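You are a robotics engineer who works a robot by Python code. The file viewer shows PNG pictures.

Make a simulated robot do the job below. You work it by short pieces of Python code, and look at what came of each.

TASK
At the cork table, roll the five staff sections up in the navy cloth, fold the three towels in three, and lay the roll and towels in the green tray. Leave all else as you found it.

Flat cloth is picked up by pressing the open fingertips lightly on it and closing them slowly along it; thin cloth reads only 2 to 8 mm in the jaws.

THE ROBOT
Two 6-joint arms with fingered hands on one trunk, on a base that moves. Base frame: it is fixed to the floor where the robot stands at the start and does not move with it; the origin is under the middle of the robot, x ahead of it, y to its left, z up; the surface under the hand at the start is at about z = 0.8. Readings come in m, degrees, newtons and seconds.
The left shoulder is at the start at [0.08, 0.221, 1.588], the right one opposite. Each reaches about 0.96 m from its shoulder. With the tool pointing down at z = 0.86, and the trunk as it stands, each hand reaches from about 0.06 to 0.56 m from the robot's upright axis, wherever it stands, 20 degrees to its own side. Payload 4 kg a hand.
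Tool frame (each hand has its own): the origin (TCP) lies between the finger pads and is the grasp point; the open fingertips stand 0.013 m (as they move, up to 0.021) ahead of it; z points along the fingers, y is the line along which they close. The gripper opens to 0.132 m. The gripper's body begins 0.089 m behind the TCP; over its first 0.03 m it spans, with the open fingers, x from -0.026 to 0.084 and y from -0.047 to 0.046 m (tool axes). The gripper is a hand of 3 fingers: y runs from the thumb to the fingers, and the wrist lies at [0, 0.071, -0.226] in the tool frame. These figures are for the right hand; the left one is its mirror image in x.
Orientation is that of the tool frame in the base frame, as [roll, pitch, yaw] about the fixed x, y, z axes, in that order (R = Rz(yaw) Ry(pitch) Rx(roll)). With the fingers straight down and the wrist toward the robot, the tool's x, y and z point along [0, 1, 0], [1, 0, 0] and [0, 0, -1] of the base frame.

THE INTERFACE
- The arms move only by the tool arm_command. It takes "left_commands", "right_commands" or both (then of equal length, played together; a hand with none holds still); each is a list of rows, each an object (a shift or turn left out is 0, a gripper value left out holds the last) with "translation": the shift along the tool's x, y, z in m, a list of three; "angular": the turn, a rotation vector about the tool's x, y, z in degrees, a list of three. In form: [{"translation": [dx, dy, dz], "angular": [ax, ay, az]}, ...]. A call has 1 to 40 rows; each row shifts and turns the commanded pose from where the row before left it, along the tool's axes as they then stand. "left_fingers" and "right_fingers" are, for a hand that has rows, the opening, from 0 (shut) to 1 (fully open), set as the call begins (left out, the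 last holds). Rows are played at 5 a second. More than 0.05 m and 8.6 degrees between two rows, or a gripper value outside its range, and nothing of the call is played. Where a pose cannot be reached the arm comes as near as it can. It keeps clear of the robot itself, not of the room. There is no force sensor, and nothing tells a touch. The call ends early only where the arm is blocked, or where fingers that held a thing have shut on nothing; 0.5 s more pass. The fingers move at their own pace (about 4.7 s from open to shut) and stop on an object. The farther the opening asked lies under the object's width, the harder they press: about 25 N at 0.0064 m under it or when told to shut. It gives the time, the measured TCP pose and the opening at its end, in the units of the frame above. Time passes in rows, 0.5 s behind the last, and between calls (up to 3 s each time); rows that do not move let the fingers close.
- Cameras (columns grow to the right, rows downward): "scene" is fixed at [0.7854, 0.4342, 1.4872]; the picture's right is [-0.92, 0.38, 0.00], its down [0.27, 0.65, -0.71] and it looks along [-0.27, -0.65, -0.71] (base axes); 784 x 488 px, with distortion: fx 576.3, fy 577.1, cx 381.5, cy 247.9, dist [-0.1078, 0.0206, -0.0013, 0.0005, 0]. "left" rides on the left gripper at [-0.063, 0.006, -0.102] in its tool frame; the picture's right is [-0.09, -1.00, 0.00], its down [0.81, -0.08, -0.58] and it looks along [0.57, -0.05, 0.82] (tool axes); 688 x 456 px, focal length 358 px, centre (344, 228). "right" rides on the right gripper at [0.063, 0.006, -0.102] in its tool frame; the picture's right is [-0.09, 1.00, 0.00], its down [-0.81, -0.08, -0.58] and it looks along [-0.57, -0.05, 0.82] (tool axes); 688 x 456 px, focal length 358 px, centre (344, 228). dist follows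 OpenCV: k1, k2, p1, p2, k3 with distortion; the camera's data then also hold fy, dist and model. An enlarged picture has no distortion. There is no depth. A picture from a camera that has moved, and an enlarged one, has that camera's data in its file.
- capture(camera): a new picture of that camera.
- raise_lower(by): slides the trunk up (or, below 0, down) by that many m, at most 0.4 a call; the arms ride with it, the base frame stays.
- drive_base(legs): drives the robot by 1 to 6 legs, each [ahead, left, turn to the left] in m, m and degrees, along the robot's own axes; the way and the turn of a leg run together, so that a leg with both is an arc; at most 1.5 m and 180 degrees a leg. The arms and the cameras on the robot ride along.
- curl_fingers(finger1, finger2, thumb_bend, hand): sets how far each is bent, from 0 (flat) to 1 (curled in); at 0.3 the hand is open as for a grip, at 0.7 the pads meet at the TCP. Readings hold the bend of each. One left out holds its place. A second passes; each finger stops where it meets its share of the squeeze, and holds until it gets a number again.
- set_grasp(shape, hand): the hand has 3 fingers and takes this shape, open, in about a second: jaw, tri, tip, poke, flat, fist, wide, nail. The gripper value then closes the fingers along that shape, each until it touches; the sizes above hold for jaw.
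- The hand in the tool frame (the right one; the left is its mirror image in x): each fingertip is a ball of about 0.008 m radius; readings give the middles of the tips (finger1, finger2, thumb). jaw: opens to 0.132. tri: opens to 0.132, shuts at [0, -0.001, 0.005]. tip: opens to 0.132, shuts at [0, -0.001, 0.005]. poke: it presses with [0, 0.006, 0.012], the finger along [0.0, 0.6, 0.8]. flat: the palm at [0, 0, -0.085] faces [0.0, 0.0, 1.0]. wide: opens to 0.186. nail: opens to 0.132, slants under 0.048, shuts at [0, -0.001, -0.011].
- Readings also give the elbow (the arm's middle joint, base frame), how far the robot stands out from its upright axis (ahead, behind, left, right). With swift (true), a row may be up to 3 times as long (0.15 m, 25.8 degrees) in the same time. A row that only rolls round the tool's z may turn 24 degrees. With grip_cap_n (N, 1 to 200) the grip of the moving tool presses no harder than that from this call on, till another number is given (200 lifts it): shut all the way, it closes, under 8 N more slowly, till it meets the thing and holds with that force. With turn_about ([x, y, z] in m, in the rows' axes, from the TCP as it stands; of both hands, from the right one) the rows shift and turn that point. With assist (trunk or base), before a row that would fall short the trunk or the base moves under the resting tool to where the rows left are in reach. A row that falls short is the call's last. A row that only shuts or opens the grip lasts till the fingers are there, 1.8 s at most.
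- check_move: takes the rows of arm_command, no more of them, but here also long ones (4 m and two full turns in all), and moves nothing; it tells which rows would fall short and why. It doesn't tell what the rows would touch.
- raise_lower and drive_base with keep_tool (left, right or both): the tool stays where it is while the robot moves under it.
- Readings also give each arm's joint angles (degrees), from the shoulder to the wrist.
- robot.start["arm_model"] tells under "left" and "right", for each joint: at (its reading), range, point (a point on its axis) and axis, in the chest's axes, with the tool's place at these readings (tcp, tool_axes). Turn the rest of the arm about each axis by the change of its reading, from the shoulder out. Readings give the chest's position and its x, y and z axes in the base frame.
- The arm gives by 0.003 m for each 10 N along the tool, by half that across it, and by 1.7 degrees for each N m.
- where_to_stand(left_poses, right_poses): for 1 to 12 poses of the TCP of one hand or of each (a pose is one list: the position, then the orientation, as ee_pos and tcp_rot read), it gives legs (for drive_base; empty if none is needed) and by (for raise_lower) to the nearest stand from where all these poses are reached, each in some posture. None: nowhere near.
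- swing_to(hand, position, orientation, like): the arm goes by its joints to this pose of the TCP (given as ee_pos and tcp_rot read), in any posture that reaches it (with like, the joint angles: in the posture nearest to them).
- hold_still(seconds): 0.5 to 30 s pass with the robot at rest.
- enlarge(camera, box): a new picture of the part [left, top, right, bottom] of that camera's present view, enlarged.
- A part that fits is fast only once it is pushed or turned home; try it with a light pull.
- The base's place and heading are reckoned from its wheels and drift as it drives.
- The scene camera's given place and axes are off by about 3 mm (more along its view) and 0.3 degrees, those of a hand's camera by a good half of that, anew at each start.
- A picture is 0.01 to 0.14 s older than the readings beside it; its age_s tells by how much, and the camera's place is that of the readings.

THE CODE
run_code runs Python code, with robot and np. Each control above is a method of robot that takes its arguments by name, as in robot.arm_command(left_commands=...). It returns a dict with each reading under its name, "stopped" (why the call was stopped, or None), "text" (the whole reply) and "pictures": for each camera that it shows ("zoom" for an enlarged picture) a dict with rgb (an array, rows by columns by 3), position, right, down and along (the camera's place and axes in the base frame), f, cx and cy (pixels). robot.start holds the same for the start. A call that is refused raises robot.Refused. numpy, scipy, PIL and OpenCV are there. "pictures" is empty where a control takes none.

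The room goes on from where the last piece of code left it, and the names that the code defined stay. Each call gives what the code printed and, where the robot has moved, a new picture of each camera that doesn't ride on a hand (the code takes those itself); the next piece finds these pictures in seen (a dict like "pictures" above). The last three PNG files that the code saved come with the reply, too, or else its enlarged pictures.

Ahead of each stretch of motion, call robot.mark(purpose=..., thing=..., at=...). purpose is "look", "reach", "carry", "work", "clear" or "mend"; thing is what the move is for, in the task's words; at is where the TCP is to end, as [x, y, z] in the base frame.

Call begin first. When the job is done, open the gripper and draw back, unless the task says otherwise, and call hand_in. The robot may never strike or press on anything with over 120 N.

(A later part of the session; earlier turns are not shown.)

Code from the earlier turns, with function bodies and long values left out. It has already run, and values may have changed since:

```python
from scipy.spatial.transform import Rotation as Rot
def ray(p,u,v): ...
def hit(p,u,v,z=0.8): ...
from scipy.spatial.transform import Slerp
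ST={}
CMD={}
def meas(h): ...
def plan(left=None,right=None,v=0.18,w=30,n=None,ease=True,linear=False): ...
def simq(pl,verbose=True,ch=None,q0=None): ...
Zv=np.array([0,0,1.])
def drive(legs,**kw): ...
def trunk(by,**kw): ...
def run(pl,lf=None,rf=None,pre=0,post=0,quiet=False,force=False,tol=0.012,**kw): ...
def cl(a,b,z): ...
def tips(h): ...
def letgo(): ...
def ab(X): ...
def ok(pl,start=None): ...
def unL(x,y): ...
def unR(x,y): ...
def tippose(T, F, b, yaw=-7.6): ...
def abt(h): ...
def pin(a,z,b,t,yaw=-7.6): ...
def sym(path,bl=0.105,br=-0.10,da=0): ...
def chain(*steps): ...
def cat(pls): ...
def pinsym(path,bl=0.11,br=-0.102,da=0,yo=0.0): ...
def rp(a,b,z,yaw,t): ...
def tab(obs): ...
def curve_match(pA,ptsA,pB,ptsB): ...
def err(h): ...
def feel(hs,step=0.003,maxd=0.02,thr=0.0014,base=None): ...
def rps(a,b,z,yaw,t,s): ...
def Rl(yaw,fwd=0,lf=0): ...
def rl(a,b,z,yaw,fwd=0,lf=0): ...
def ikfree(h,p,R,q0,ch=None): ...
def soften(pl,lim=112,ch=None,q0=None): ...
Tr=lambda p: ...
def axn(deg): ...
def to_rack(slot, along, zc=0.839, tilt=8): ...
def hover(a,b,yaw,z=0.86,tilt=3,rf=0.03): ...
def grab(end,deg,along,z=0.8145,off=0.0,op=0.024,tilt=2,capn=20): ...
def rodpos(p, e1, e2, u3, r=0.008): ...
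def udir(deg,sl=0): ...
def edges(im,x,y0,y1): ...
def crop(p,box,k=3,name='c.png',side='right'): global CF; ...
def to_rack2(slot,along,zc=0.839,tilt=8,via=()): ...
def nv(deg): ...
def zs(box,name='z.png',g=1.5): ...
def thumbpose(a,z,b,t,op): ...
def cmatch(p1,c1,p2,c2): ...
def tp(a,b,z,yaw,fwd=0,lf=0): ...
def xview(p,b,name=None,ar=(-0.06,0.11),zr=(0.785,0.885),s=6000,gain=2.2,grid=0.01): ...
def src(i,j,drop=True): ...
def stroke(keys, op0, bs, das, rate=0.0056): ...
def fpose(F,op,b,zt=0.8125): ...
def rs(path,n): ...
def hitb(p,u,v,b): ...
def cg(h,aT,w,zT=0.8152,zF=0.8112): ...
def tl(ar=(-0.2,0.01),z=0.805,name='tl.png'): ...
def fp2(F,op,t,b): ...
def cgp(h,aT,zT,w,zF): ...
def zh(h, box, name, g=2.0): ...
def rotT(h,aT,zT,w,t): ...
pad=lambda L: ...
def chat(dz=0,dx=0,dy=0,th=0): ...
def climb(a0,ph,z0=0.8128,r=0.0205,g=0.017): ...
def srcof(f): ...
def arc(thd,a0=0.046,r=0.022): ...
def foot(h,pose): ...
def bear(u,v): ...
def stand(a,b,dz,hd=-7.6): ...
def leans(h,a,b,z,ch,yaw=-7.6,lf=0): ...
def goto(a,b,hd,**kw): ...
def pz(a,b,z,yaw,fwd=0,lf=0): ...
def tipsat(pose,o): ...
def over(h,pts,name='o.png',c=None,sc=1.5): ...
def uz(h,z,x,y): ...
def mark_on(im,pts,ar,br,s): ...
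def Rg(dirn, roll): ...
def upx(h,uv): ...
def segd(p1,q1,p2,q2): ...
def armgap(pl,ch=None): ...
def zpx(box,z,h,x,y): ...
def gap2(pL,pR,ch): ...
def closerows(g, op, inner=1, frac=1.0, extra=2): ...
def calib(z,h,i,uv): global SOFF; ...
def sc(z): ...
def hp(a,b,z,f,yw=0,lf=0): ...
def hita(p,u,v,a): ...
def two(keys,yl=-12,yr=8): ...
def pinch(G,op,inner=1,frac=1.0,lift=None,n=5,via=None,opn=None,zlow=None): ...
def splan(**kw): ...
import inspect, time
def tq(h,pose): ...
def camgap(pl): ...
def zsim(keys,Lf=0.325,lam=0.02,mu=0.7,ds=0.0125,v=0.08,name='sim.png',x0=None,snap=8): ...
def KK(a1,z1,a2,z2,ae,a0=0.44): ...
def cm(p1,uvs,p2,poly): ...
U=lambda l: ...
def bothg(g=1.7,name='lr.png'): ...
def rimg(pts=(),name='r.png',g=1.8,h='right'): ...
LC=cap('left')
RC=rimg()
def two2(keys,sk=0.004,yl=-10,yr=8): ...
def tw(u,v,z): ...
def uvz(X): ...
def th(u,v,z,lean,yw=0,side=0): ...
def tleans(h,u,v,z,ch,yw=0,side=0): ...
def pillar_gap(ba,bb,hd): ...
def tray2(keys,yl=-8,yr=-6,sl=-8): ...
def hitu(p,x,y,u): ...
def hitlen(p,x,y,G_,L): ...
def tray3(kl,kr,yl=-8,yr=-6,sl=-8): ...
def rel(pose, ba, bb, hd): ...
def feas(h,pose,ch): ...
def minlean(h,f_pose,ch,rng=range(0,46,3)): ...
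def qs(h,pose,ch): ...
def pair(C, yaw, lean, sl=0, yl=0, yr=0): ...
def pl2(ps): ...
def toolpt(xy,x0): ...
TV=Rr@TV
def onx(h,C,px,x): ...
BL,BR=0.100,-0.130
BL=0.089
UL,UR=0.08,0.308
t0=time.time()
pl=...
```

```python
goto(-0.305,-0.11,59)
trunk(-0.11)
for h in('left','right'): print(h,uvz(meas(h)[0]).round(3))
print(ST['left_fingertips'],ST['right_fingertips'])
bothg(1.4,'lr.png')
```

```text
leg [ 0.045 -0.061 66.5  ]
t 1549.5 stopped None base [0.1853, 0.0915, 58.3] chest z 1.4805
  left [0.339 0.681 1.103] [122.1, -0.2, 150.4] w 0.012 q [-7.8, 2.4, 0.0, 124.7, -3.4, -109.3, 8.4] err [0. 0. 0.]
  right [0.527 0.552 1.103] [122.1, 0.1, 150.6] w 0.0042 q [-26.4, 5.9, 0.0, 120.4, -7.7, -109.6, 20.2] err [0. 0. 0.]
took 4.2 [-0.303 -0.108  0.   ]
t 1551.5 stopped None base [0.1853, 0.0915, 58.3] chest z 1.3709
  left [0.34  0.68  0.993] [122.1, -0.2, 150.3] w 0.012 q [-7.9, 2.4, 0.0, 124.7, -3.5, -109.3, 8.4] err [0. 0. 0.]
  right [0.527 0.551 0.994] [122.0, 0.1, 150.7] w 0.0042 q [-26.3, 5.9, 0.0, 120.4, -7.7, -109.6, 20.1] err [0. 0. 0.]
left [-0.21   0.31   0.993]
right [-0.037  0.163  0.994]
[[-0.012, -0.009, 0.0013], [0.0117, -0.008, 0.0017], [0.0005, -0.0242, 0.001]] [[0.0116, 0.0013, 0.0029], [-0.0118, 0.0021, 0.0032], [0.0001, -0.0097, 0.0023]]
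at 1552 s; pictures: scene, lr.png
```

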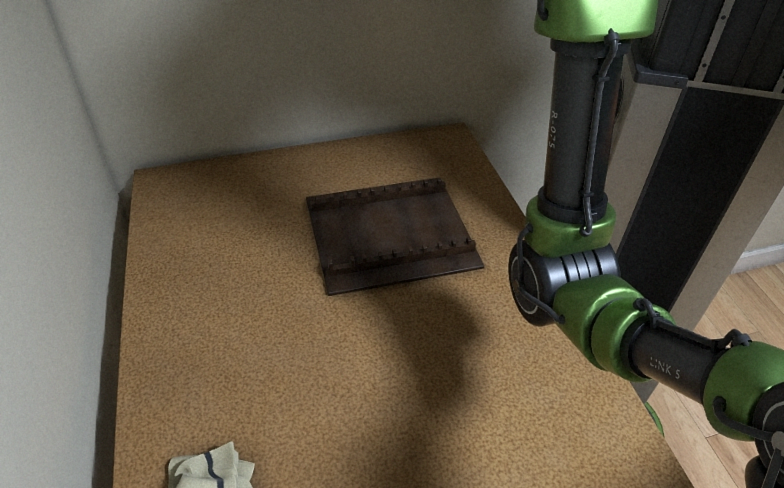

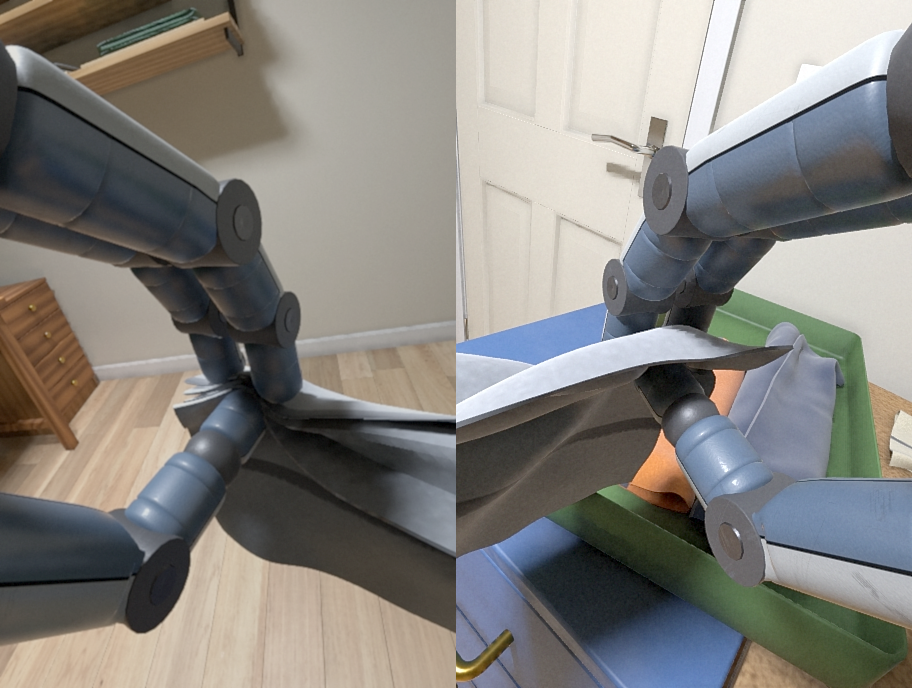

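```python
for p in[(602,493),(700,548),(800,605),(885,652),(908,645),(858,338),(868,400),(880,476),(735,291),(800,315)]:
    print('R rim',p,uvz(hit(RC,*unR(*p),0.854)).round(3))
for p in[(630,488),(688,512),(742,371)]: print('orange',p,uvz(hit(RC,*unR(*p),0.812)).round(3))
ZR=zh('right',(700,440,912,688),'zr.png',1.6)
```

```text
R rim (602, 493) [0.    0.188 0.854]
R rim (700, 548) [-0.     0.121  0.854]
R rim (800, 605) [-0.001  0.061  0.854]
R rim (885, 652) [-0.001  0.015  0.854]
R rim (908, 645) [0.009 0.002 0.854]
R rim (858, 338) [0.452 0.005 0.854]
R rim (868, 400) [0.262 0.004 0.854]
R rim (880, 476) [0.138 0.003 0.854]
R rim (735, 291) [0.456 0.217 0.854]
R rim (800, 315) [0.458 0.101 0.854]
orange (630, 488) [0.044 0.185 0.812]
orange (688, 512) [0.05  0.137 0.812]
orange (742, 371) [0.283 0.148 0.812]
at 1552 s; pictures: zr.png
```

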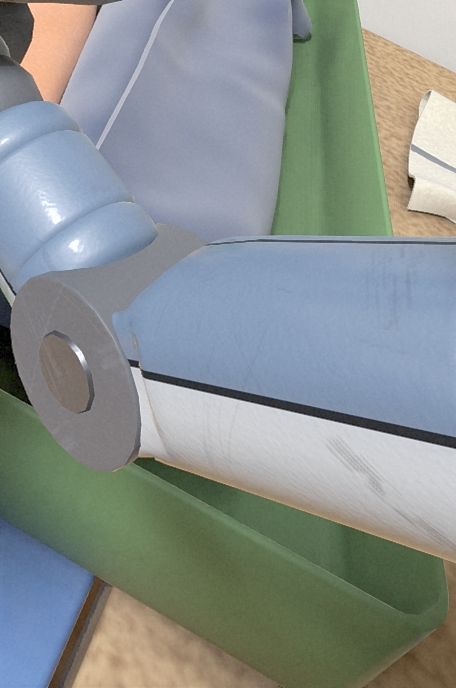

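```python
TO=tw(0,0.003,0)
UL,UR=0.081,0.309
def t3(kl,kr): return dict(left=[th(UL,v,z,f,-5,-5) for v,z,f in kl],right=[th(UR,v,z,f,-5,0) for v,z,f in kr])
print(tleans('right',UR,0.235,0.99,None,-5,0),tleans('left',UL,0.245,0.995,None,-5,-5))
K=t3([(0.245,0.995,36)],[(0.235,0.99,46)])
mid={}
Cm=(CMD['left'][0]+CMD['right'][0]+K['left'][0][0]+K['right'][0][0])/4
d0=CMD['left'][0]-CMD['right'][0];d1=K['left'][0][0]-K['right'][0][0];dm=(d0+d1);dm*=np.linalg.norm(d1)/np.linalg.norm(dm)
for h,s in(('left',1),('right',-1)):
    Rm=Slerp([0,1],Rot.from_matrix([CMD[h][1],K[h][0][1]]))(0.5).as_matrix() if 'Rot' in globals() else None
    mid[h]=(Cm+s*dm/2,Rm)
print(mid['left'][1] is None)
pl=plan(left=[mid['left']]+K['left'],right=[mid['right']]+K['right'],v=0.15,w=25)
print(ok(pl),armgap(pl),np.round([np.linalg.norm(a[0]-b[0]) for a,b in zip(pl['left'],pl['right'])],3));simq(pl);0
```

```text
(36, 80) (12, 80)
False
left hand would fall short: row 7 (row 7: joint 5 at its end (1 is at the shoulder); short by 0.022 m and 3.0 degrees; no clear posture reaches the last pose from here; it does with the base 0.0 m ahead and -0.1 to the left; it does with the tool turned by [-1 0.202 [0.227 0.228 0.228 0.228 0.228 0.228 0.229 0.229 0.229 0.229 0.229 0.229 0.229 0.229 0.229]
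left n 15 maxerr 0.0080@6 qmin [ -31.    4.    0.   57.   -4. -115.   10.] qmax [  -9.   50.    0.  123.    6. -105.   62.] maxstep 8.0 end elbow/wrist [[0.31, 0.42, 1.16], [0.62, 0.57, 1.22]]
right n 15 maxerr 0.0000@13 qmin [ -25.    7.    0.   41.   -7. -110.  -42.] qmax [ 10.  56.   0. 119.   4. -93.  18.] maxstep 11.0 end elbow/wrist [[0.63, 0.29, 1.19], [0.87, 0.54, 1.2]]
at 1552 s; pictures: scene
```

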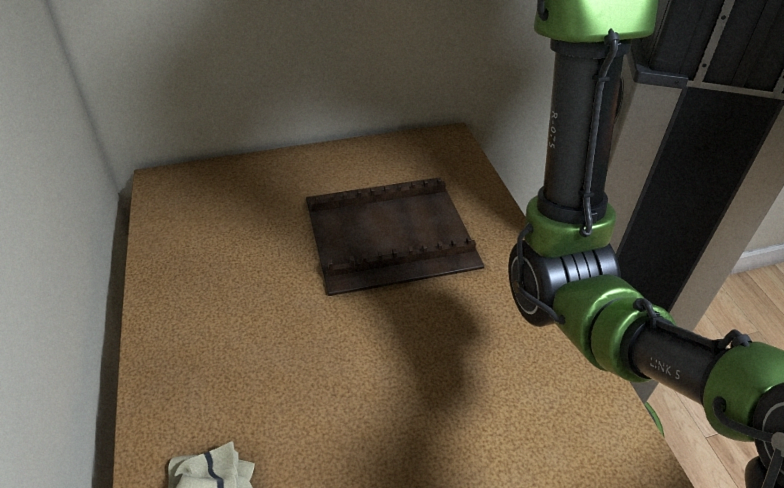

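```python
pl=splan(left=[mid['left']]+K['left'],right=[mid['right']]+K['right'],v=0.15,w=25)
print(ok(pl),armgap(pl))
assert ok(pl)=='OK'
run(pl)
trunk(-0.04)
for h in('left','right'): print(h,uvz(meas(h)[0]).round(3))
print(ST['left_fingertips'],ST['right_fingertips'])
bothg(1.5,'lr.png')
```

```text
OK 0.202
t 1556.8 stopped None base [0.1853, 0.0915, 58.3] chest z 1.371
  left [0.635 0.645 0.999] [143.6, 4.3, 177.7] w 0.012 q [-31.3, 48.2, 0.0, 60.7, 5.4, -106.6, 62.4] err [-0.7  0.1 -0.5]
  right [0.863 0.658 0.992] [133.9, -0.2, -179.4] w 0.004 q [10.0, 54.2, 0.0, 45.5, 4.3, -95.1, -42.0] err [-0.5  1.4 -1.4]
t 1558.2 stopped None base [0.1853, 0.0915, 58.3] chest z 1.3309
  left [0.634 0.645 0.959] [143.7, 4.1, 177.8] w 0.012 q [-31.2, 48.3, 0.0, 60.5, 5.4, -106.7, 62.4] err [0. 0. 0.]
  right [0.863 0.657 0.953] [133.8, -0.2, -179.4] w 0.004 q [10.0, 54.1, 0.0, 45.8, 4.3, -95.2, -42.0] err [0. 0. 0.]
left [0.079 0.243 0.958]
right [0.308 0.232 0.953]
[[-0.0123, -0.0088, 0.0], [0.0117, -0.008, 0.0017], [-0.0005, -0.0223, 0.0013]] [[0.0119, 0.0002, 0.003], [-0.0118, 0.0021, 0.0032], [0.0003, -0.0101, 0.0009]]
at 1558 s; pictures: scene, lr.png
```

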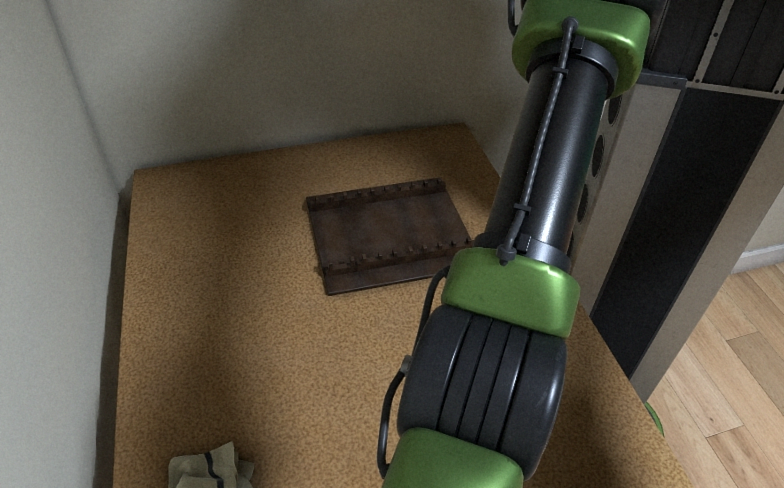

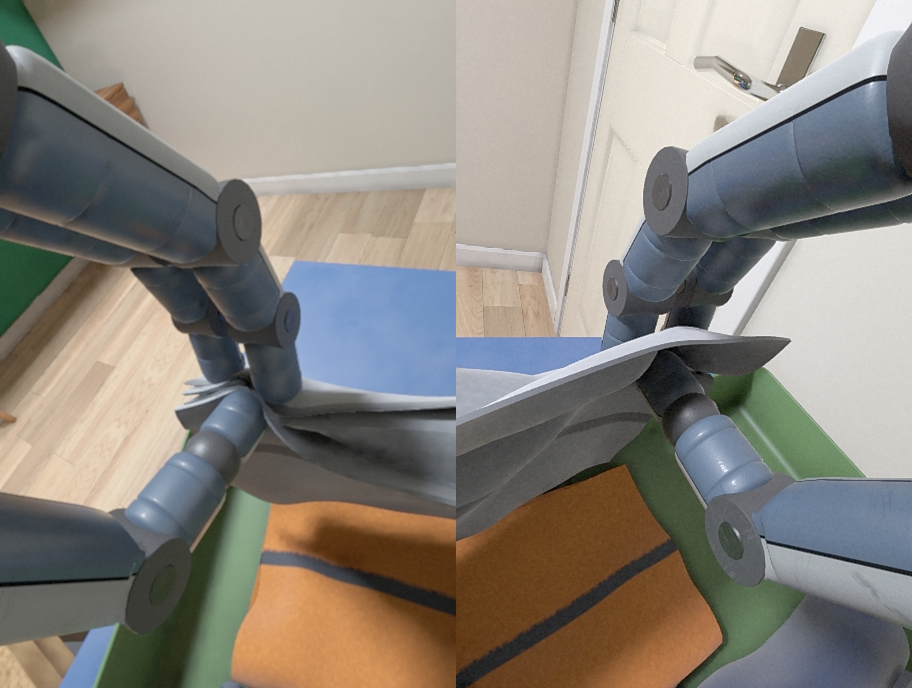

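```python
for u in(0.32,0.335): print('R',hitu(RC,*unR(610,462),u).round(3))
for u in(0.05,0.065): print('L',hitu(LC,*unL(232,485),u).round(3))
def hitv(p,x,y,v):
    d=ray(p,x,y);o=uvz(p['position']);return uvz(p['position']+d*(v-o[1])/(d@TV))
for v in(0.23,0.24,0.25,0.26):
    print(v,[hitv(RC,*unR(*p),v).round(3).tolist() for p in[(610,462),(540,493),(458,540)]],[hitv(LC,*unL(*p),v).round(3).tolist() for p in[(232,485),(275,504),(360,504),(455,518)]])
for p in[(625,465),(722,640)]: print('orange',uvz(hit(RC,*unR(*p),0.816)).round(3))
for p in[(270,504),(232,675)]: print('orange',uvz(hit(LC,*unL(*p),0.816)).round(3))
```

```text
R [0.32  0.244 0.846]
R [0.335 0.258 0.812]
L [0.05  0.214 0.877]
L [0.065 0.207 0.91 ]
0.23 [[0.305, 0.23, 0.879], [0.274, 0.23, 0.877], [0.245, 0.23, 0.865]] [[0.014, 0.23, 0.797], [0.038, 0.23, 0.763], [0.104, 0.23, 0.822], [0.148, 0.23, 0.834]]
0.24 [[0.316, 0.24, 0.856], [0.28, 0.24, 0.853], [0.246, 0.24, 0.839]] [[-0.009, 0.24, 0.746], [0.02, 0.24, 0.706], [0.1, 0.24, 0.776], [0.153, 0.24, 0.791]]
0.25 [[0.326, 0.25, 0.832], [0.286, 0.25, 0.828], [0.247, 0.25, 0.812]] [[-0.031, 0.25, 0.696], [0.002, 0.25, 0.649], [0.095, 0.25, 0.731], [0.157, 0.25, 0.749]]
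0.26 [[0.337, 0.26, 0.808], [0.291, 0.26, 0.804], [0.248, 0.26, 0.786]] [[-0.054, 0.26, 0.646], [-0.016, 0.26, 0.592], [0.091, 0.26, 0.686], [0.161, 0.26, 0.706]]
orange [0.341 0.251 0.816]
orange [0.343 0.146 0.816]
orange [0.051 0.22  0.816]
orange [0.05  0.136 0.816]
at 1558 s; pictures: none, as the robot has not moved
```

```python
trunk(-0.025)
K=t3([(0.27,0.912,34),(0.25,0.89,31),(0.218,0.868,28),(0.19,0.852,25)],[(0.242,0.924,43),(0.226,0.902,40),(0.192,0.872,35),(0.162,0.85,31)])
pl=plan(**K,v=0.07,w=20)
print(ok(pl),armgap(pl));simq(pl)
assert ok(pl)=='OK'
run(pl)
print(ST['left_fingertips'],ST['right_fingertips'])
bothg(1.5,'lr.png')
```

```text
t 1559.6 stopped None base [0.1853, 0.0915, 58.3] chest z 1.306
  left [0.634 0.645 0.933] [143.7, 4.1, 177.7] w 0.012 q [-31.2, 48.4, 0.0, 60.3, 5.4, -106.6, 62.4] err [0. 0. 0.]
  right [0.863 0.658 0.927] [133.8, -0.2, -179.4] w 0.004 q [10.0, 54.2, 0.0, 45.4, 4.3, -95.0, -42.0] err [0. 0. 0.]
OK 0.203
left n 13 maxerr 0.0002@4 qmin [ -32.   48.    0.   49.    6. -105.   60.] qmax [ -28.   52.    0.   57.   16. -100.   64.] maxstep 3.0 end elbow/wrist [[0.31, 0.41, 1.08], [0.62, 0.56, 1.09]]
right n 13 maxerr 0.0001@3 qmin [  9.  54.   0.  33.  -6. -97. -44.] qmax [ 11.  60.   0.  41.   4. -93. -42.] maxstep 3.0 end elbow/wrist [[0.64, 0.28, 1.12], [0.87, 0.53, 1.08]]
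t 1562.9 stopped None base [0.1853, 0.0915, 58.3] chest z 1.306
  left [0.641 0.59  0.857] [155.2, 4.5, 178.8] w 0.012 q [-32.2, 47.0, 0.0, 51.7, 15.8, -101.2, 65.0] err [ 0.6 -0.6  0.2]
  right [0.871 0.585 0.854] [149.2, 0.1, -179.4] w 0.004 q [11.2, 52.6, 0.0, 40.3, -6.5, -99.2, -44.3] err [ 0.4  0.1 -0.1]
[[-0.0123, -0.0088, 0.0], [0.012, -0.0075, 0.0009], [-0.0002, -0.0237, 0.0014]] [[0.0119, 0.0002, 0.003], [-0.0118, 0.0021, 0.0032], [0.0003, -0.0101, 0.0009]]
at 1563 s; pictures: scene, lr.png
```

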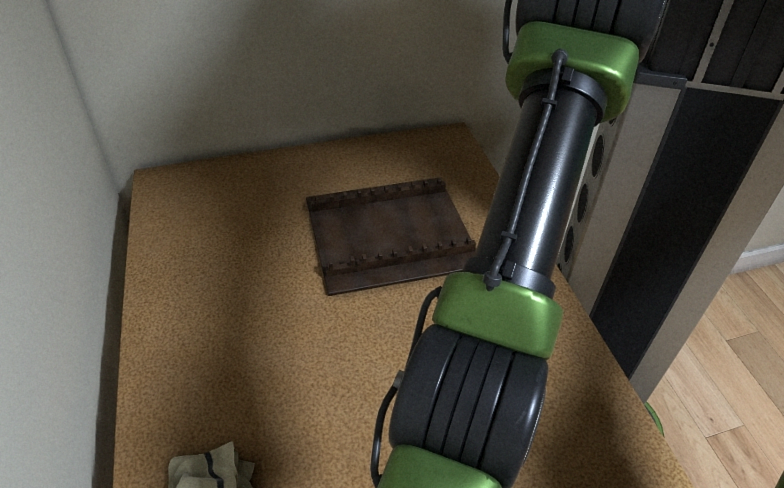

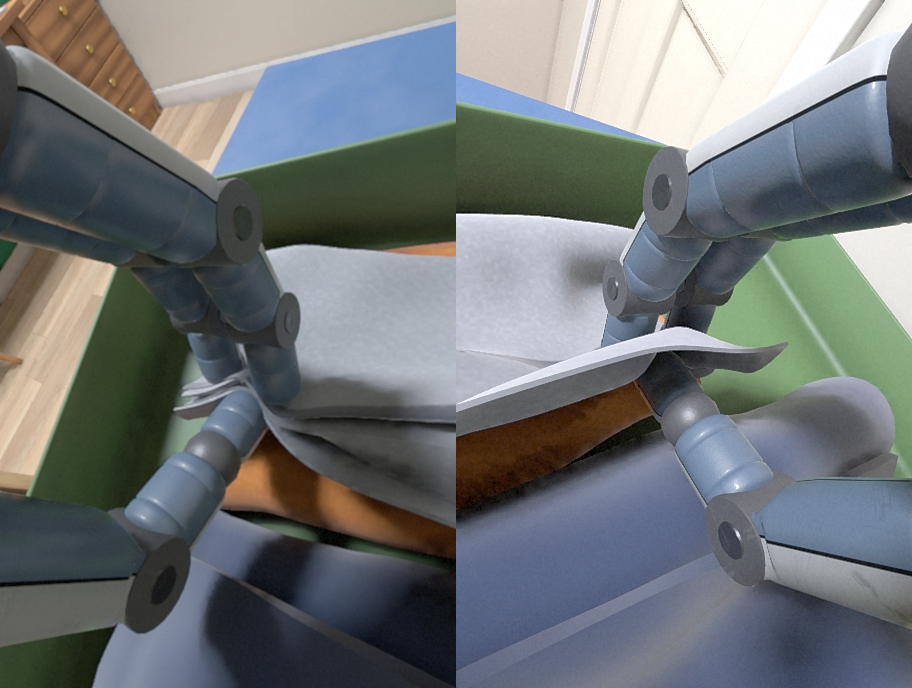

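```python
for z in(0.825,0.84):
    print([uvz(hit(LC,*unL(*p),z)).round(3).tolist() for p in[(275,250),(310,245),(455,257)]],[uvz(hit(RC,*unR(*p),z)).round(3).tolist() for p in[(458,214),(560,218),(635,228)]])
    print([uvz(hit(LC,*unL(*p),z)).round(3).tolist() for p in[(330,480),(455,525)]])
print([uvz(hit(LC,*unL(*p),0.83)).round(3).tolist() for p in[(225,512),(340,545),(455,570)]],[uvz(hit(RC,*unR(*p),0.83)).round(3).tolist() for p in[(460,517),(560,475),(650,445)]])
for h in('left','right'): print([uvz(t).round(3).tolist() for t in tips(h)])
```

```text
[[0.069, 0.251, 0.825], [0.086, 0.252, 0.825], [0.143, 0.238, 0.825]] [[0.267, 0.246, 0.825], [0.309, 0.246, 0.825], [0.348, 0.241, 0.825]]
[[0.105, 0.151, 0.825], [0.141, 0.146, 0.825]]
[[0.076, 0.239, 0.84], [0.091, 0.24, 0.84], [0.141, 0.228, 0.84]] [[0.264, 0.23, 0.84], [0.301, 0.23, 0.84], [0.334, 0.226, 0.84]]
[[0.108, 0.151, 0.84], [0.14, 0.145, 0.84]]
[[0.071, 0.134, 0.83], [0.111, 0.133, 0.83], [0.14, 0.135, 0.83]] [[0.246, 0.134, 0.83], [0.271, 0.135, 0.83], [0.303, 0.133, 0.83]]
[[0.092, 0.178, 0.854], [0.069, 0.182, 0.852], [0.079, 0.166, 0.846]]
[[0.297, 0.162, 0.852], [0.321, 0.162, 0.853], [0.308, 0.151, 0.848]]
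at 1563 s; pictures: none, as the robot has not moved
```

```python
robot.mark(purpose='clear',thing='the folded grey towel',at=list(map(float,tw(0.195,0.12,0.91))))
K=t3([(0.186,0.849,24),(0.176,0.853,23),(0.16,0.872,22),(0.14,0.905,22)],[(0.158,0.855,31),(0.146,0.865,30),(0.126,0.878,28),(0.108,0.905,27)])
pl=plan(**K,n=15,ease=False,linear=True)
print(ok(pl))
for h in pl: print([uvz(tipsat(p,min(0.045,0.0056*(k+1)))[2]).round(3)[1:].tolist() for k,p in enumerate(pl[h])])
assert ok(pl)=='OK'
run(pl,0.045,0.045)
bothg(1.5,'lr.png')
```

```text
OK
[[0.176, 0.846], [0.17, 0.846], [0.164, 0.846], [0.158, 0.847], [0.151, 0.85], [0.145, 0.854], [0.139, 0.857], [0.132, 0.861], [0.129, 0.865], [0.126, 0.87], [0.123, 0.875], [0.12, 0.88], [0.117, 0.885], [0.114, 0.89], [0.111, 0.894]]
[[0.149, 0.85], [0.142, 0.852], [0.135, 0.854], [0.128, 0.857], [0.121, 0.858], [0.114, 0.86], [0.107, 0.862], [0.1, 0.864], [0.097, 0.868], [0.094, 0.872], [0.091, 0.876], [0.089, 0.88], [0.086, 0.884], [0.083, 0.888], [0.08, 0.892]]
t 1566.5 stopped None base [0.1853, 0.0915, 58.3] chest z 1.306
  left [0.645 0.541 0.91 ] [157.9, 4.4, 179.0] w 0.0441 q [-35.5, 46.1, 0.0, 62.8, 19.4, -110.8, 72.3] err [-0.5 -0.2  0.7]
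  right [0.877 0.532 0.91 ] [153.4, 0.3, -179.4] w 0.0458 q [13.7, 47.8, 0.0, 59.3, -11.0, -115.7, -50.1] err [ 0.4 -0.2  0.3]
at 1567 s; pictures: scene, lr.png
```

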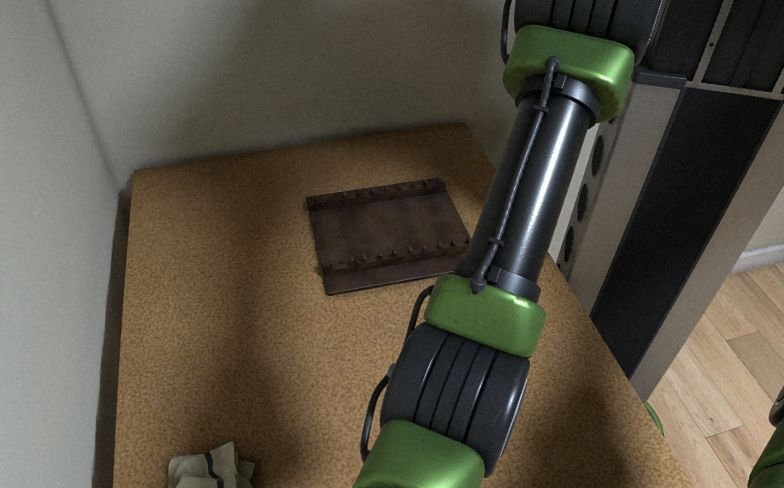

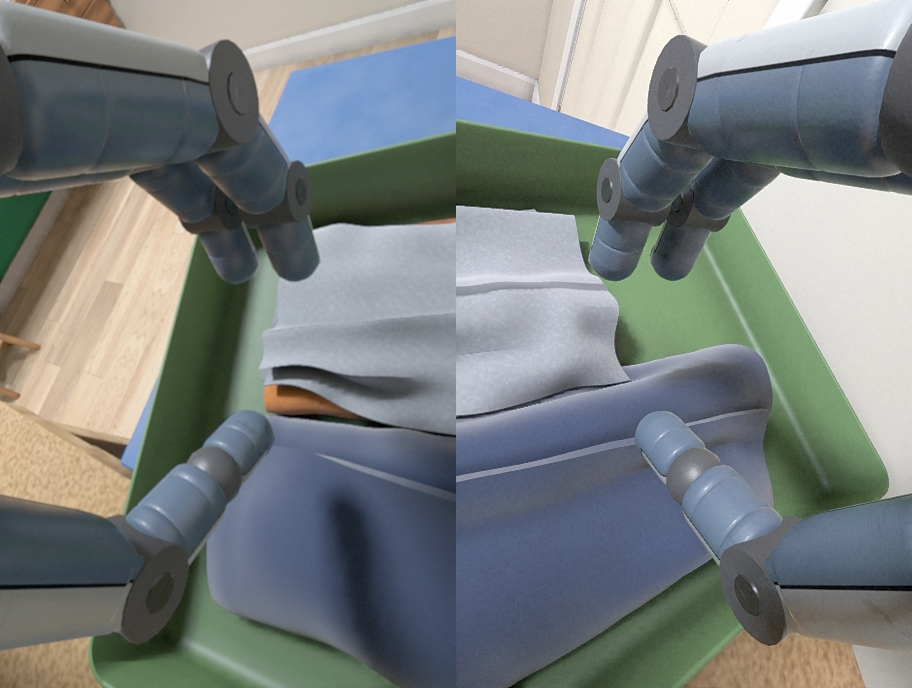

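```python
ZL=zh('left',(230,200,456,460),'zl.png',1.1);ZR=zh('right',(456,190,680,440),'zr.png',1.0)
print([uvz(hit(LC,*unL(*p),0.826)).round(3).tolist() for p in[(320,225),(455,224),(278,285),(268,330),(263,368),(265,386),(330,400),(380,425),(455,436)]])
print([uvz(hit(RC,*unR(*p),0.828)).round(3).tolist() for p in[(458,206),(573,215),(603,285),(630,380),(550,395),(458,417)]])
```

```text
[[0.073, 0.253, 0.826], [0.146, 0.24, 0.826], [0.051, 0.211, 0.826], [0.049, 0.18, 0.826], [0.05, 0.156, 0.826], [0.053, 0.145, 0.826], [0.09, 0.14, 0.826], [0.114, 0.13, 0.826], [0.144, 0.129, 0.826]]
[[0.277, 0.238, 0.828], [0.342, 0.235, 0.828], [0.343, 0.18, 0.828], [0.336, 0.117, 0.828], [0.293, 0.12, 0.828], [0.254, 0.121, 0.828]]
at 1567 s; pictures: zl.png, zr.png
```

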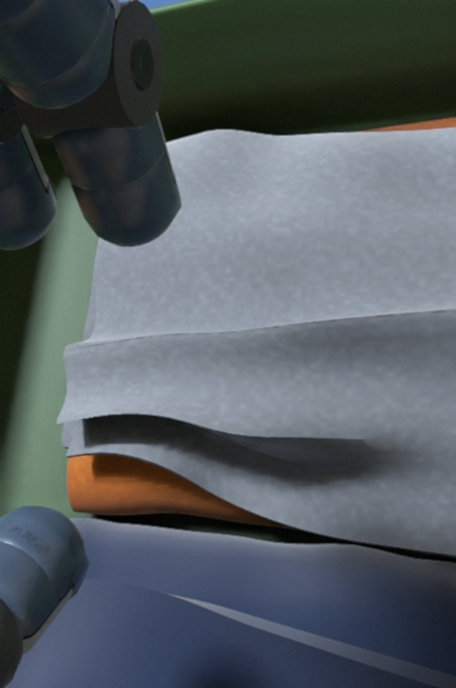

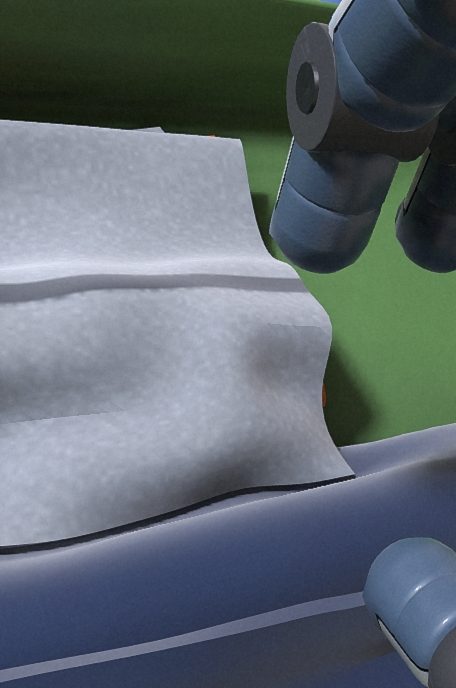

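```python
print([ab(tw(u,0,0.854)).round(3) for u in(0,0.2,0.3,0.46)])
for ba,chz in[(-0.23,1.47),(-0.23,1.48),(-0.22,1.48),(-0.215,1.48)]:
    ch=stand(ba,-0.086,chz-1.558,-5.2)
    print(ba,chz,[qs(h,hp(a,b,0.809,4,2.5),ch) for h,a,b in(('left',0.325,0.235),('right',0.335,0.005))],[leans(h,0.30,b,0.955,ch) for h,b in(('left',0.235),('right',0.005))])
print(ST['stands out'])
```

```text
[array([0.048, 0.245, 0.854]), array([0.243, 0.291, 0.854]), array([0.34 , 0.314, 0.854]), array([0.496, 0.351, 0.854])]
-0.23 1.47 [(41, np.float64(-109.6), np.float64(0.0)), (5, np.float64(-91.1), np.float64(0.034))] [(40, 88), (32, 88)]
-0.23 1.48 [(36, np.float64(-106.8), np.float64(0.0)), (5, np.float64(-90.0), np.float64(0.039))] [(36, 88), (28, 88)]
-0.22 1.48 [(42, np.float64(-109.0), np.float64(0.0)), (7, np.float64(-90.7), np.float64(0.034))] [(36, 88), (32, 88)]
-0.215 1.48 [(44, np.float64(-109.9), np.float64(0.0)), (9, np.float64(-91.6), np.float64(0.032))] [(36, 88), (32, 88)]
[0.79, 0.29, 0.32, 0.43]
at 1567 s; pictures: none, as the robot has not moved
```

```python
t0=time.time()
for ba,hd in[(-0.2,-5.2),(-0.21,0),(-0.22,3),(-0.225,7)]:
  for chz in(1.45,1.465,1.48):
    ch=stand(ba,-0.09,chz-1.558,hd)
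    print(ba,hd,chz,round(pillar_gap(ba,-0.09,hd),3),[[float(x) for x in qs(h,hp(a,b,0.809,4,2.5),ch)] for h,a,b in(('left',0.325,0.235),('right',0.335,0.005),('right',0.35,0.005))])
  if time.time()-t0>100: break
import re
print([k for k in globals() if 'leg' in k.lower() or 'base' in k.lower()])
```

```text
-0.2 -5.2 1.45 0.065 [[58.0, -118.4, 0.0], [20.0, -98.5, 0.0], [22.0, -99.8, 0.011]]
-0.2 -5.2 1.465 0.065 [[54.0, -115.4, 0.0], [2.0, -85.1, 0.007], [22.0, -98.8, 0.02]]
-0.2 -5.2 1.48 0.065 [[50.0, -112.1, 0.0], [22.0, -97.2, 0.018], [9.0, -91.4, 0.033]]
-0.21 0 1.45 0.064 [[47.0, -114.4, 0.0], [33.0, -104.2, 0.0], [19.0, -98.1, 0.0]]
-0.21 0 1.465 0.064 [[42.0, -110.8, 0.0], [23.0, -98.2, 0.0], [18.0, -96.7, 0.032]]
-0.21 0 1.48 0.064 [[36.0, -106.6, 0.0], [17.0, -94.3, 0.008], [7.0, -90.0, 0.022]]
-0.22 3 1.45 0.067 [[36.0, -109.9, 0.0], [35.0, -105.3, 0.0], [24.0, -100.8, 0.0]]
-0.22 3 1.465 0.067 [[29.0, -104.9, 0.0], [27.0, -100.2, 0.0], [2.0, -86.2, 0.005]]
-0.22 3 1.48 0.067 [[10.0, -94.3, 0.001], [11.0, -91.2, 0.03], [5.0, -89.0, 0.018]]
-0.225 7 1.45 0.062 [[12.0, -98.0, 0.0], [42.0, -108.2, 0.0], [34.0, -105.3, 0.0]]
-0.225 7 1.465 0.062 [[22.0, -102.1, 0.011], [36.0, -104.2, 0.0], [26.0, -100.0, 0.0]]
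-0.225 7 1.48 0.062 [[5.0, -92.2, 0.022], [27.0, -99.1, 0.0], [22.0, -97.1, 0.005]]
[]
at 1567 s; pictures: none, as the robot has not moved
```

```python
BL,BR=0.235,0.005;SB=(-0.215,-0.094,2)
robot.mark(purpose='reach',thing='the folded white towel',at=list(map(float,cl(0.33,0.12,0.81))))
trunk(1.45-ST['chest position'][2])
tg={h:rel(hp(0.29,b,0.945,38,2.5),*SB) for h,b in(('left',BL),('right',BR))}
pl=splan(left=[tg['left']],right=[tg['right']],v=0.2,w=35)
print(ok(pl),armgap(pl),camgap(pl).min(),min(t[2] for h in pl for p in pl[h] for t in tipsat(p,0.056)))
assert ok(pl)=='OK' and armgap(pl)>0.12
run(pl,lf=0.056,rf=0.056)
print(ST['stands out'])
def legs_to(stands):
    x,y,t=ST['robot x, y, heading'];out=[]
    for a,b,hd in stands:
        X=cl(a,b,0);d=np.array([X[0]-x,X[1]-y]);dt=hd-t
        m=np.radians(t+dt/2);k=1 if abs(dt)<1e-3 else np.radians(dt/2)/np.sin(np.radians(dt/2))
        out.append([float(k*(d[0]*np.cos(m)+d[1]*np.sin(m))),float(k*(-d[0]*np.sin(m)+d[1]*np.cos(m))),float(dt)]);x,y,t=X[0],X[1],hd
    return out
L=legs_to([(-0.32,-0.11,0),SB]);print(np.round(L,3))
drive(L);print(ab(np.r_[ST['robot x, y, heading'][:2],0]).round(3))
bothg(1.2,'lr.png')
```

```text
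t 1569.0 stopped None base [0.1853, 0.0915, 58.3] chest z 1.4493
  left [0.646 0.541 1.054] [157.9, 4.4, 179.0] w 0.0441 q [-35.5, 46.1, 0.0, 62.7, 19.4, -110.8, 72.3] err [0. 0. 0.]
  right [0.877 0.531 1.053] [153.5, 0.3, -179.4] w 0.0458 q [13.7, 47.6, 0.0, 59.7, -11.0, -115.9, -50.2] err [0. 0. 0.]
OK 0.188 0.103 0.9227230695917594
t 1572.9 stopped None base [0.1852, 0.0915, 58.3] chest z 1.4493
  left [0.27  0.685 0.948] [140.1, 0.2, 141.2] w 0.0559 q [4.8, 1.4, 0.0, 110.4, 0.1, -111.8, -11.7] err [ 0.5 -0.1 -1.2]
  right [0.441 0.533 0.952] [141.5, -0.7, 141.4] w 0.0557 q [-35.3, 7.9, 0.0, 103.6, 1.6, -112.0, 42.6] err [-1.  -0.3  2.6]
[0.59, 0.29, 0.3, 0.32]
[[ -0.016   0.01  -58.3  ]
 [  0.106   0.      2.   ]]
t 1577.6 stopped None base [0.2755, 0.0946, 3.9] chest z 1.4493
  left [0.805 0.374 0.948] [140.0, 0.2, 86.9] w 0.0559 q [4.8, 1.3, 0.0, 110.5, 0.1, -111.8, -11.6] err [0. 0. 0.]
  right [0.782 0.146 0.952] [141.8, -0.4, 87.1] w 0.0557 q [-35.3, 8.1, 0.0, 103.3, 1.6, -112.4, 42.6] err [0. 0. 0.]
[-0.214 -0.093  0.   ]
at 1578 s; pictures: scene, lr.png
```

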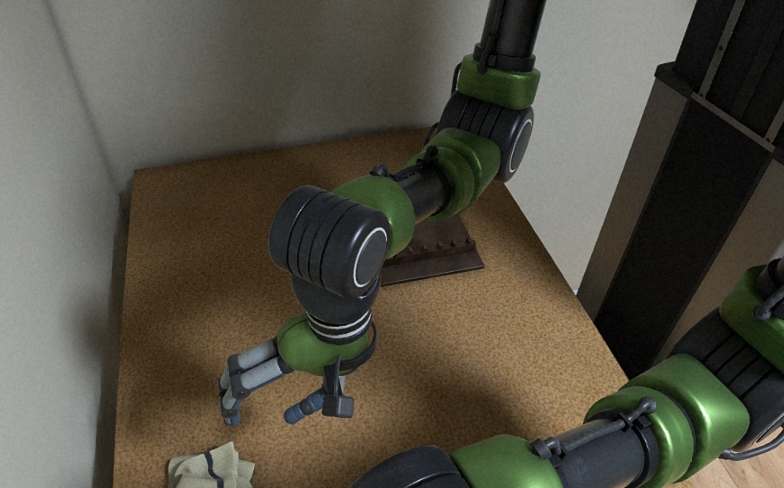

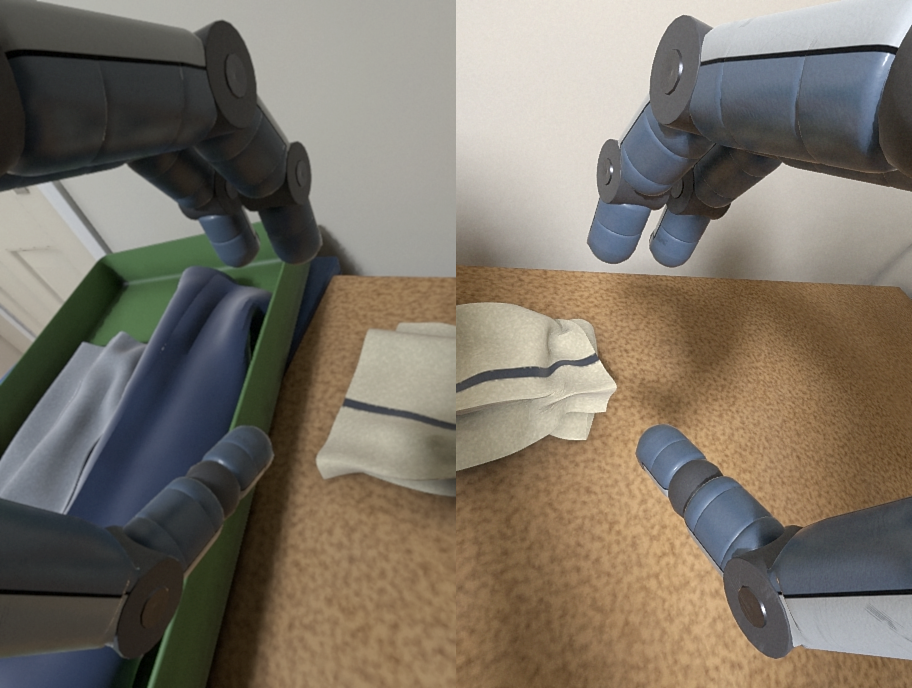

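```python
ZL=zh('left',(290,300,456,520),'zl.png',1.2);ZR=zh('right',(456,280,640,490),'zr.png',1.0)
Z=zs((150,420,280,488),'z.png',1.3)
print([ab(hit(LC,*unL(*p),0.808)).round(3).tolist() for p in[(323,477),(316,461),(370,476),(410,490),(455,496),(368,329),(345,402)]])
print([ab(hit(RC,*unR(*p),0.808)).round(3).tolist() for p in[(587,439),(550,436),(505,455),(458,470),(606,411),(616,387),(592,322),(500,303)]])
print([ab(hit(LC,*unL(*p),0.854)).round(3).tolist() for p in[(305,290),(235,570),(215,650)]])
```

```text
[[0.283, 0.262, 0.808], [0.291, 0.27, 0.808], [0.294, 0.237, 0.808], [0.294, 0.215, 0.808], [0.3, 0.195, 0.808], [0.406, 0.273, 0.808], [0.338, 0.267, 0.808]]
[[0.312, 0.012, 0.808], [0.318, 0.035, 0.808], [0.311, 0.061, 0.808], [0.307, 0.085, 0.808], [0.33, -0.006, 0.808], [0.349, -0.018, 0.808], [0.415, -0.014, 0.808], [0.435, 0.054, 0.808]]
[[0.397, 0.311, 0.854], [0.214, 0.267, 0.854], [0.186, 0.26, 0.854]]
at 1578 s; pictures: zl.png, zr.png, z.png
```

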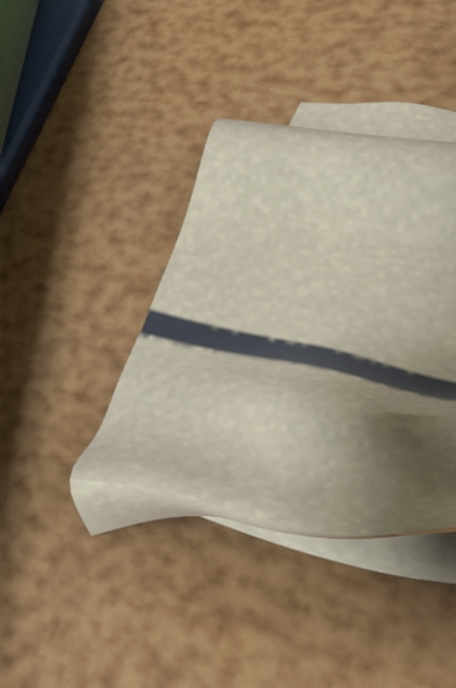

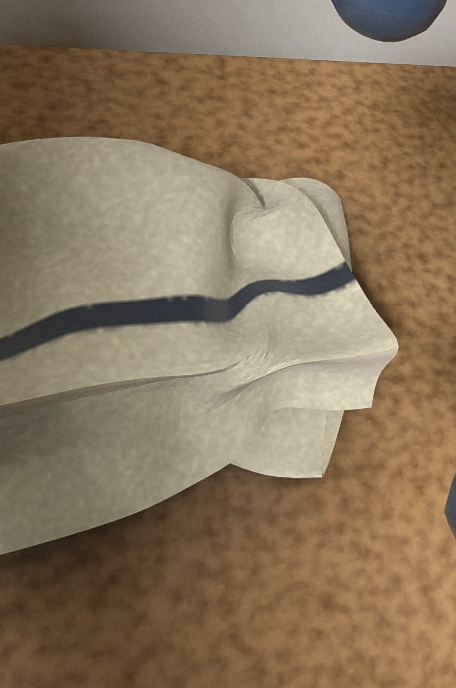

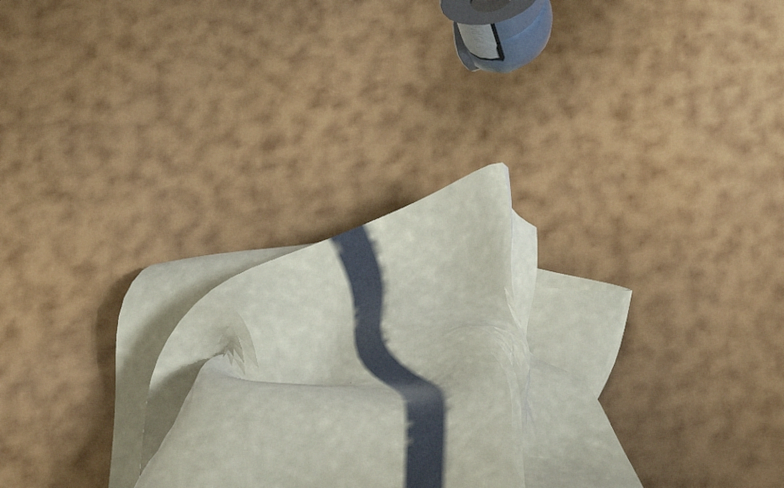

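```python
BL,BR=0.23,0.035;OP=0.05
G={'left':hp(0.317,BL,0.8094,4,5),'right':hp(0.339,BR,0.8094,4,7)}
V={'left':hp(0.314,BL,0.84,11,5),'right':hp(0.335,BR,0.84,11,7)}
print([qs(h,G[h],None) for h in G],[qs(h,(G[h][0]+G[h][1][:,1]*0.015,G[h][1]),None) for h in G])
pl=soften(plan(left=[V['left'],G['left']],right=[V['right'],G['right']],v=0.13,w=28),lim=113.6)
print(ok(pl),armgap(pl),camgap(pl),len(pl['left']))
for h in pl: print(h,[np.round(min(t[2] for t in tipsat(p,OP)),4) for p in pl[h][-5:]],[ab(t).round(4) for t in tipsat(pl[h][-1],OP)])
assert ok(pl)=='OK' and armgap(pl)>0.12 and min(t[2] for h in pl for p in pl[h] for t in tipsat(p,OP))>0.807
run(pl,OP,OP)
for h in G: print(h,abt(h))
bothg(1.2,'lr.png')
```

```text
[(43, np.float64(-113.2), np.float64(0.0)), (24, np.float64(-100.6), np.float64(0.0))] [(36, np.float64(-110.0), np.float64(0.0)), (16, np.float64(-97.6), np.float64(0.054))]
OK 0.194 [0.102 0.094 0.086 0.079 0.075 0.072 0.071 0.07  0.07 ] 9
left [np.float64(0.86), np.float64(0.8421), np.float64(0.8243), np.float64(0.8112), np.float64(0.8081)] [array([0.349, 0.245, 0.812]), array([0.351, 0.221, 0.812]), array([0.284, 0.227, 0.808])]
right [np.float64(0.864), np.float64(0.8463), np.float64(0.828), np.float64(0.8131), np.float64(0.8081)] [array([0.37 , 0.051, 0.812]), array([0.373, 0.027, 0.812]), array([0.306, 0.031, 0.808])]
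t 1579.9 stopped None base [0.2755, 0.0946, 3.9] chest z 1.4494
  left [0.845 0.345 0.816] [176.2, -0.3, 87.3] w 0.0486 q [-1.9, 32.0, 0.0, 46.6, -3.2, -114.6, -4.8] err [1.3 0.1 1.5]
  right [0.842 0.15  0.817] [176.2, 0.1, 89.5] w 0.049 q [-23.1, 42.3, 0.0, 28.2, 16.1, -102.9, 26.5] err [2.1 0.8 2.1]
left [[0.3514, 0.2206, 0.8127], [0.3504, 0.2453, 0.813], [0.2862, 0.2273, 0.8092]]
right [[0.3722, 0.0525, 0.8139], [0.3747, 0.0276, 0.8144], [0.3085, 0.0319, 0.8109]]
at 1580 s; pictures: scene, lr.png
```

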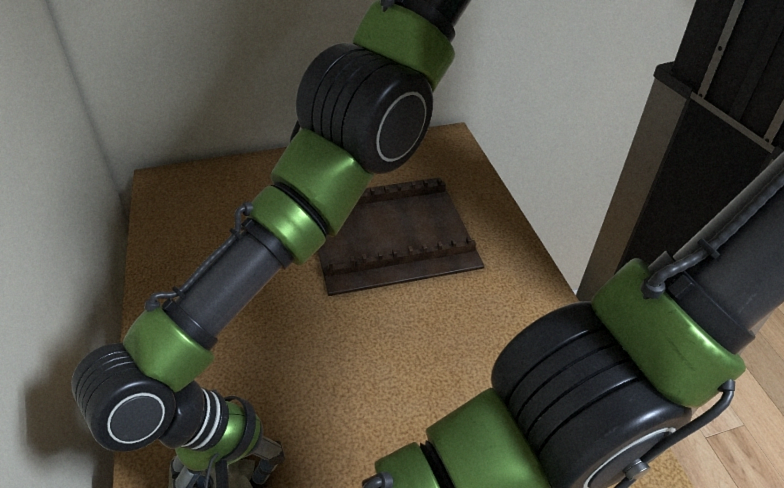

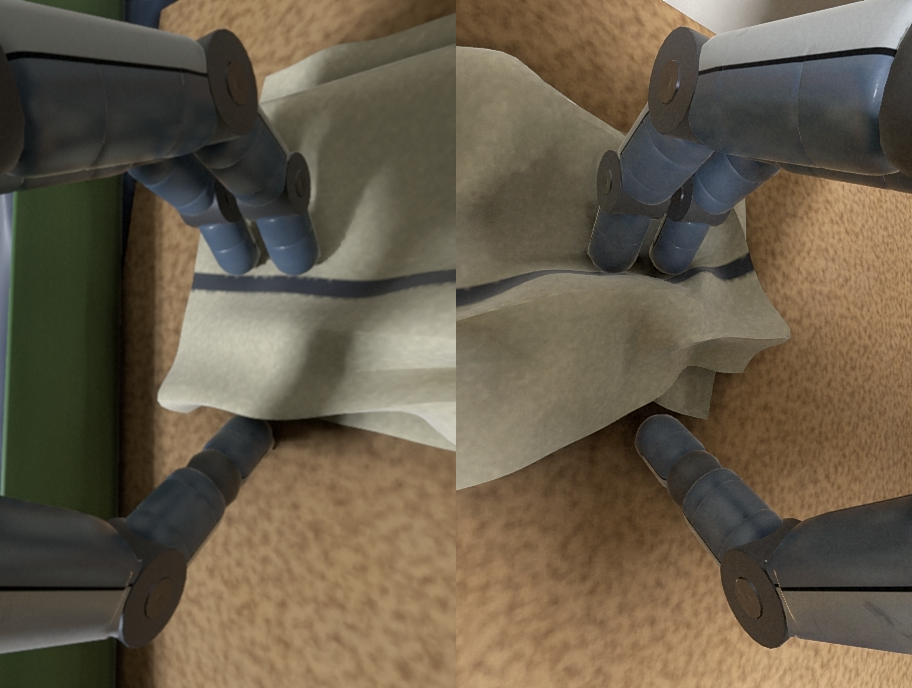

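```python
pl={'left':closerows((CMD['left'][0]-Zv*0.0003,CMD['left'][1]),OP,1,0.55),'right':closerows((CMD['right'][0]-Zv*0.001,CMD['right'][1]),OP,1,0.35)}
print(ok(pl))
run(pl,0,0,grip_cap_n=22)
print(ST['left_fingertips'],ST['right_fingertips'])
bothg(1.2,'lr0.png')
robot.mark(purpose='carry',thing='the folded white towel, into the green tray',at=list(map(float,tw(0.19,0.16,0.86))))
pl=splan(left=[hp(0.33,BL,0.85,15,5)],right=[hp(0.348,BR,0.85,15,7)],v=0.08,w=20)
run(pl)
print(ST['left_fingertips'],ST['right_fingertips'])
bothg(1.2,'lr.png')
```

```text
OK
t 1582.8 stopped None base [0.2755, 0.0946, 3.9] chest z 1.4483
  left [0.858 0.344 0.815] [176.2, -0.1, 87.3] w 0.0047 q [-2.0, 35.5, 0.0, 40.6, -3.0, -112.1, -4.7] err [ 0.7 -0.2  0.7]
  right [0.85  0.15  0.813] [176.3, 0.2, 89.5] w 0.0148 q [-22.8, 49.8, 0.0, 12.9, 15.6, -95.6, 24.1] err [1.7 0.9 0. ]
[[-0.0119, 0.0, 0.0035], [0.012, -0.0003, 0.0028], [-0.0002, -0.0164, 0.0029]] [[0.0117, -0.0056, 0.0008], [-0.0119, -0.0051, 0.0008], [-0.0004, -0.0255, 0.0004]]
t 1585.2 stopped None base [0.2755, 0.0946, 3.9] chest z 1.4495
  left [0.856 0.343 0.854] [158.5, -0.7, 87.1] w 0.0042 q [-1.7, 18.1, 0.0, 76.0, -2.5, -112.3, -5.5] err [ 0.4  0.  -0.6]
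  right [0.849 0.148 0.854] [164.9, 0.2, 89.4] w 0.012 q [-24.9, 28.6, 0.0, 60.0, 12.5, -110.0, 31.4] err [ 0.7  0.  -0.7]
[[-0.0119, 0.0, 0.0035], [0.012, -0.0003, 0.0028], [0.0002, -0.0137, 0.0019]] [[0.0124, -0.0057, 0.0026], [-0.0117, -0.0057, 0.0025], [-0.0001, -0.0245, 0.0019]]
at 1585 s; pictures: scene, lr0.png, lr.png
```

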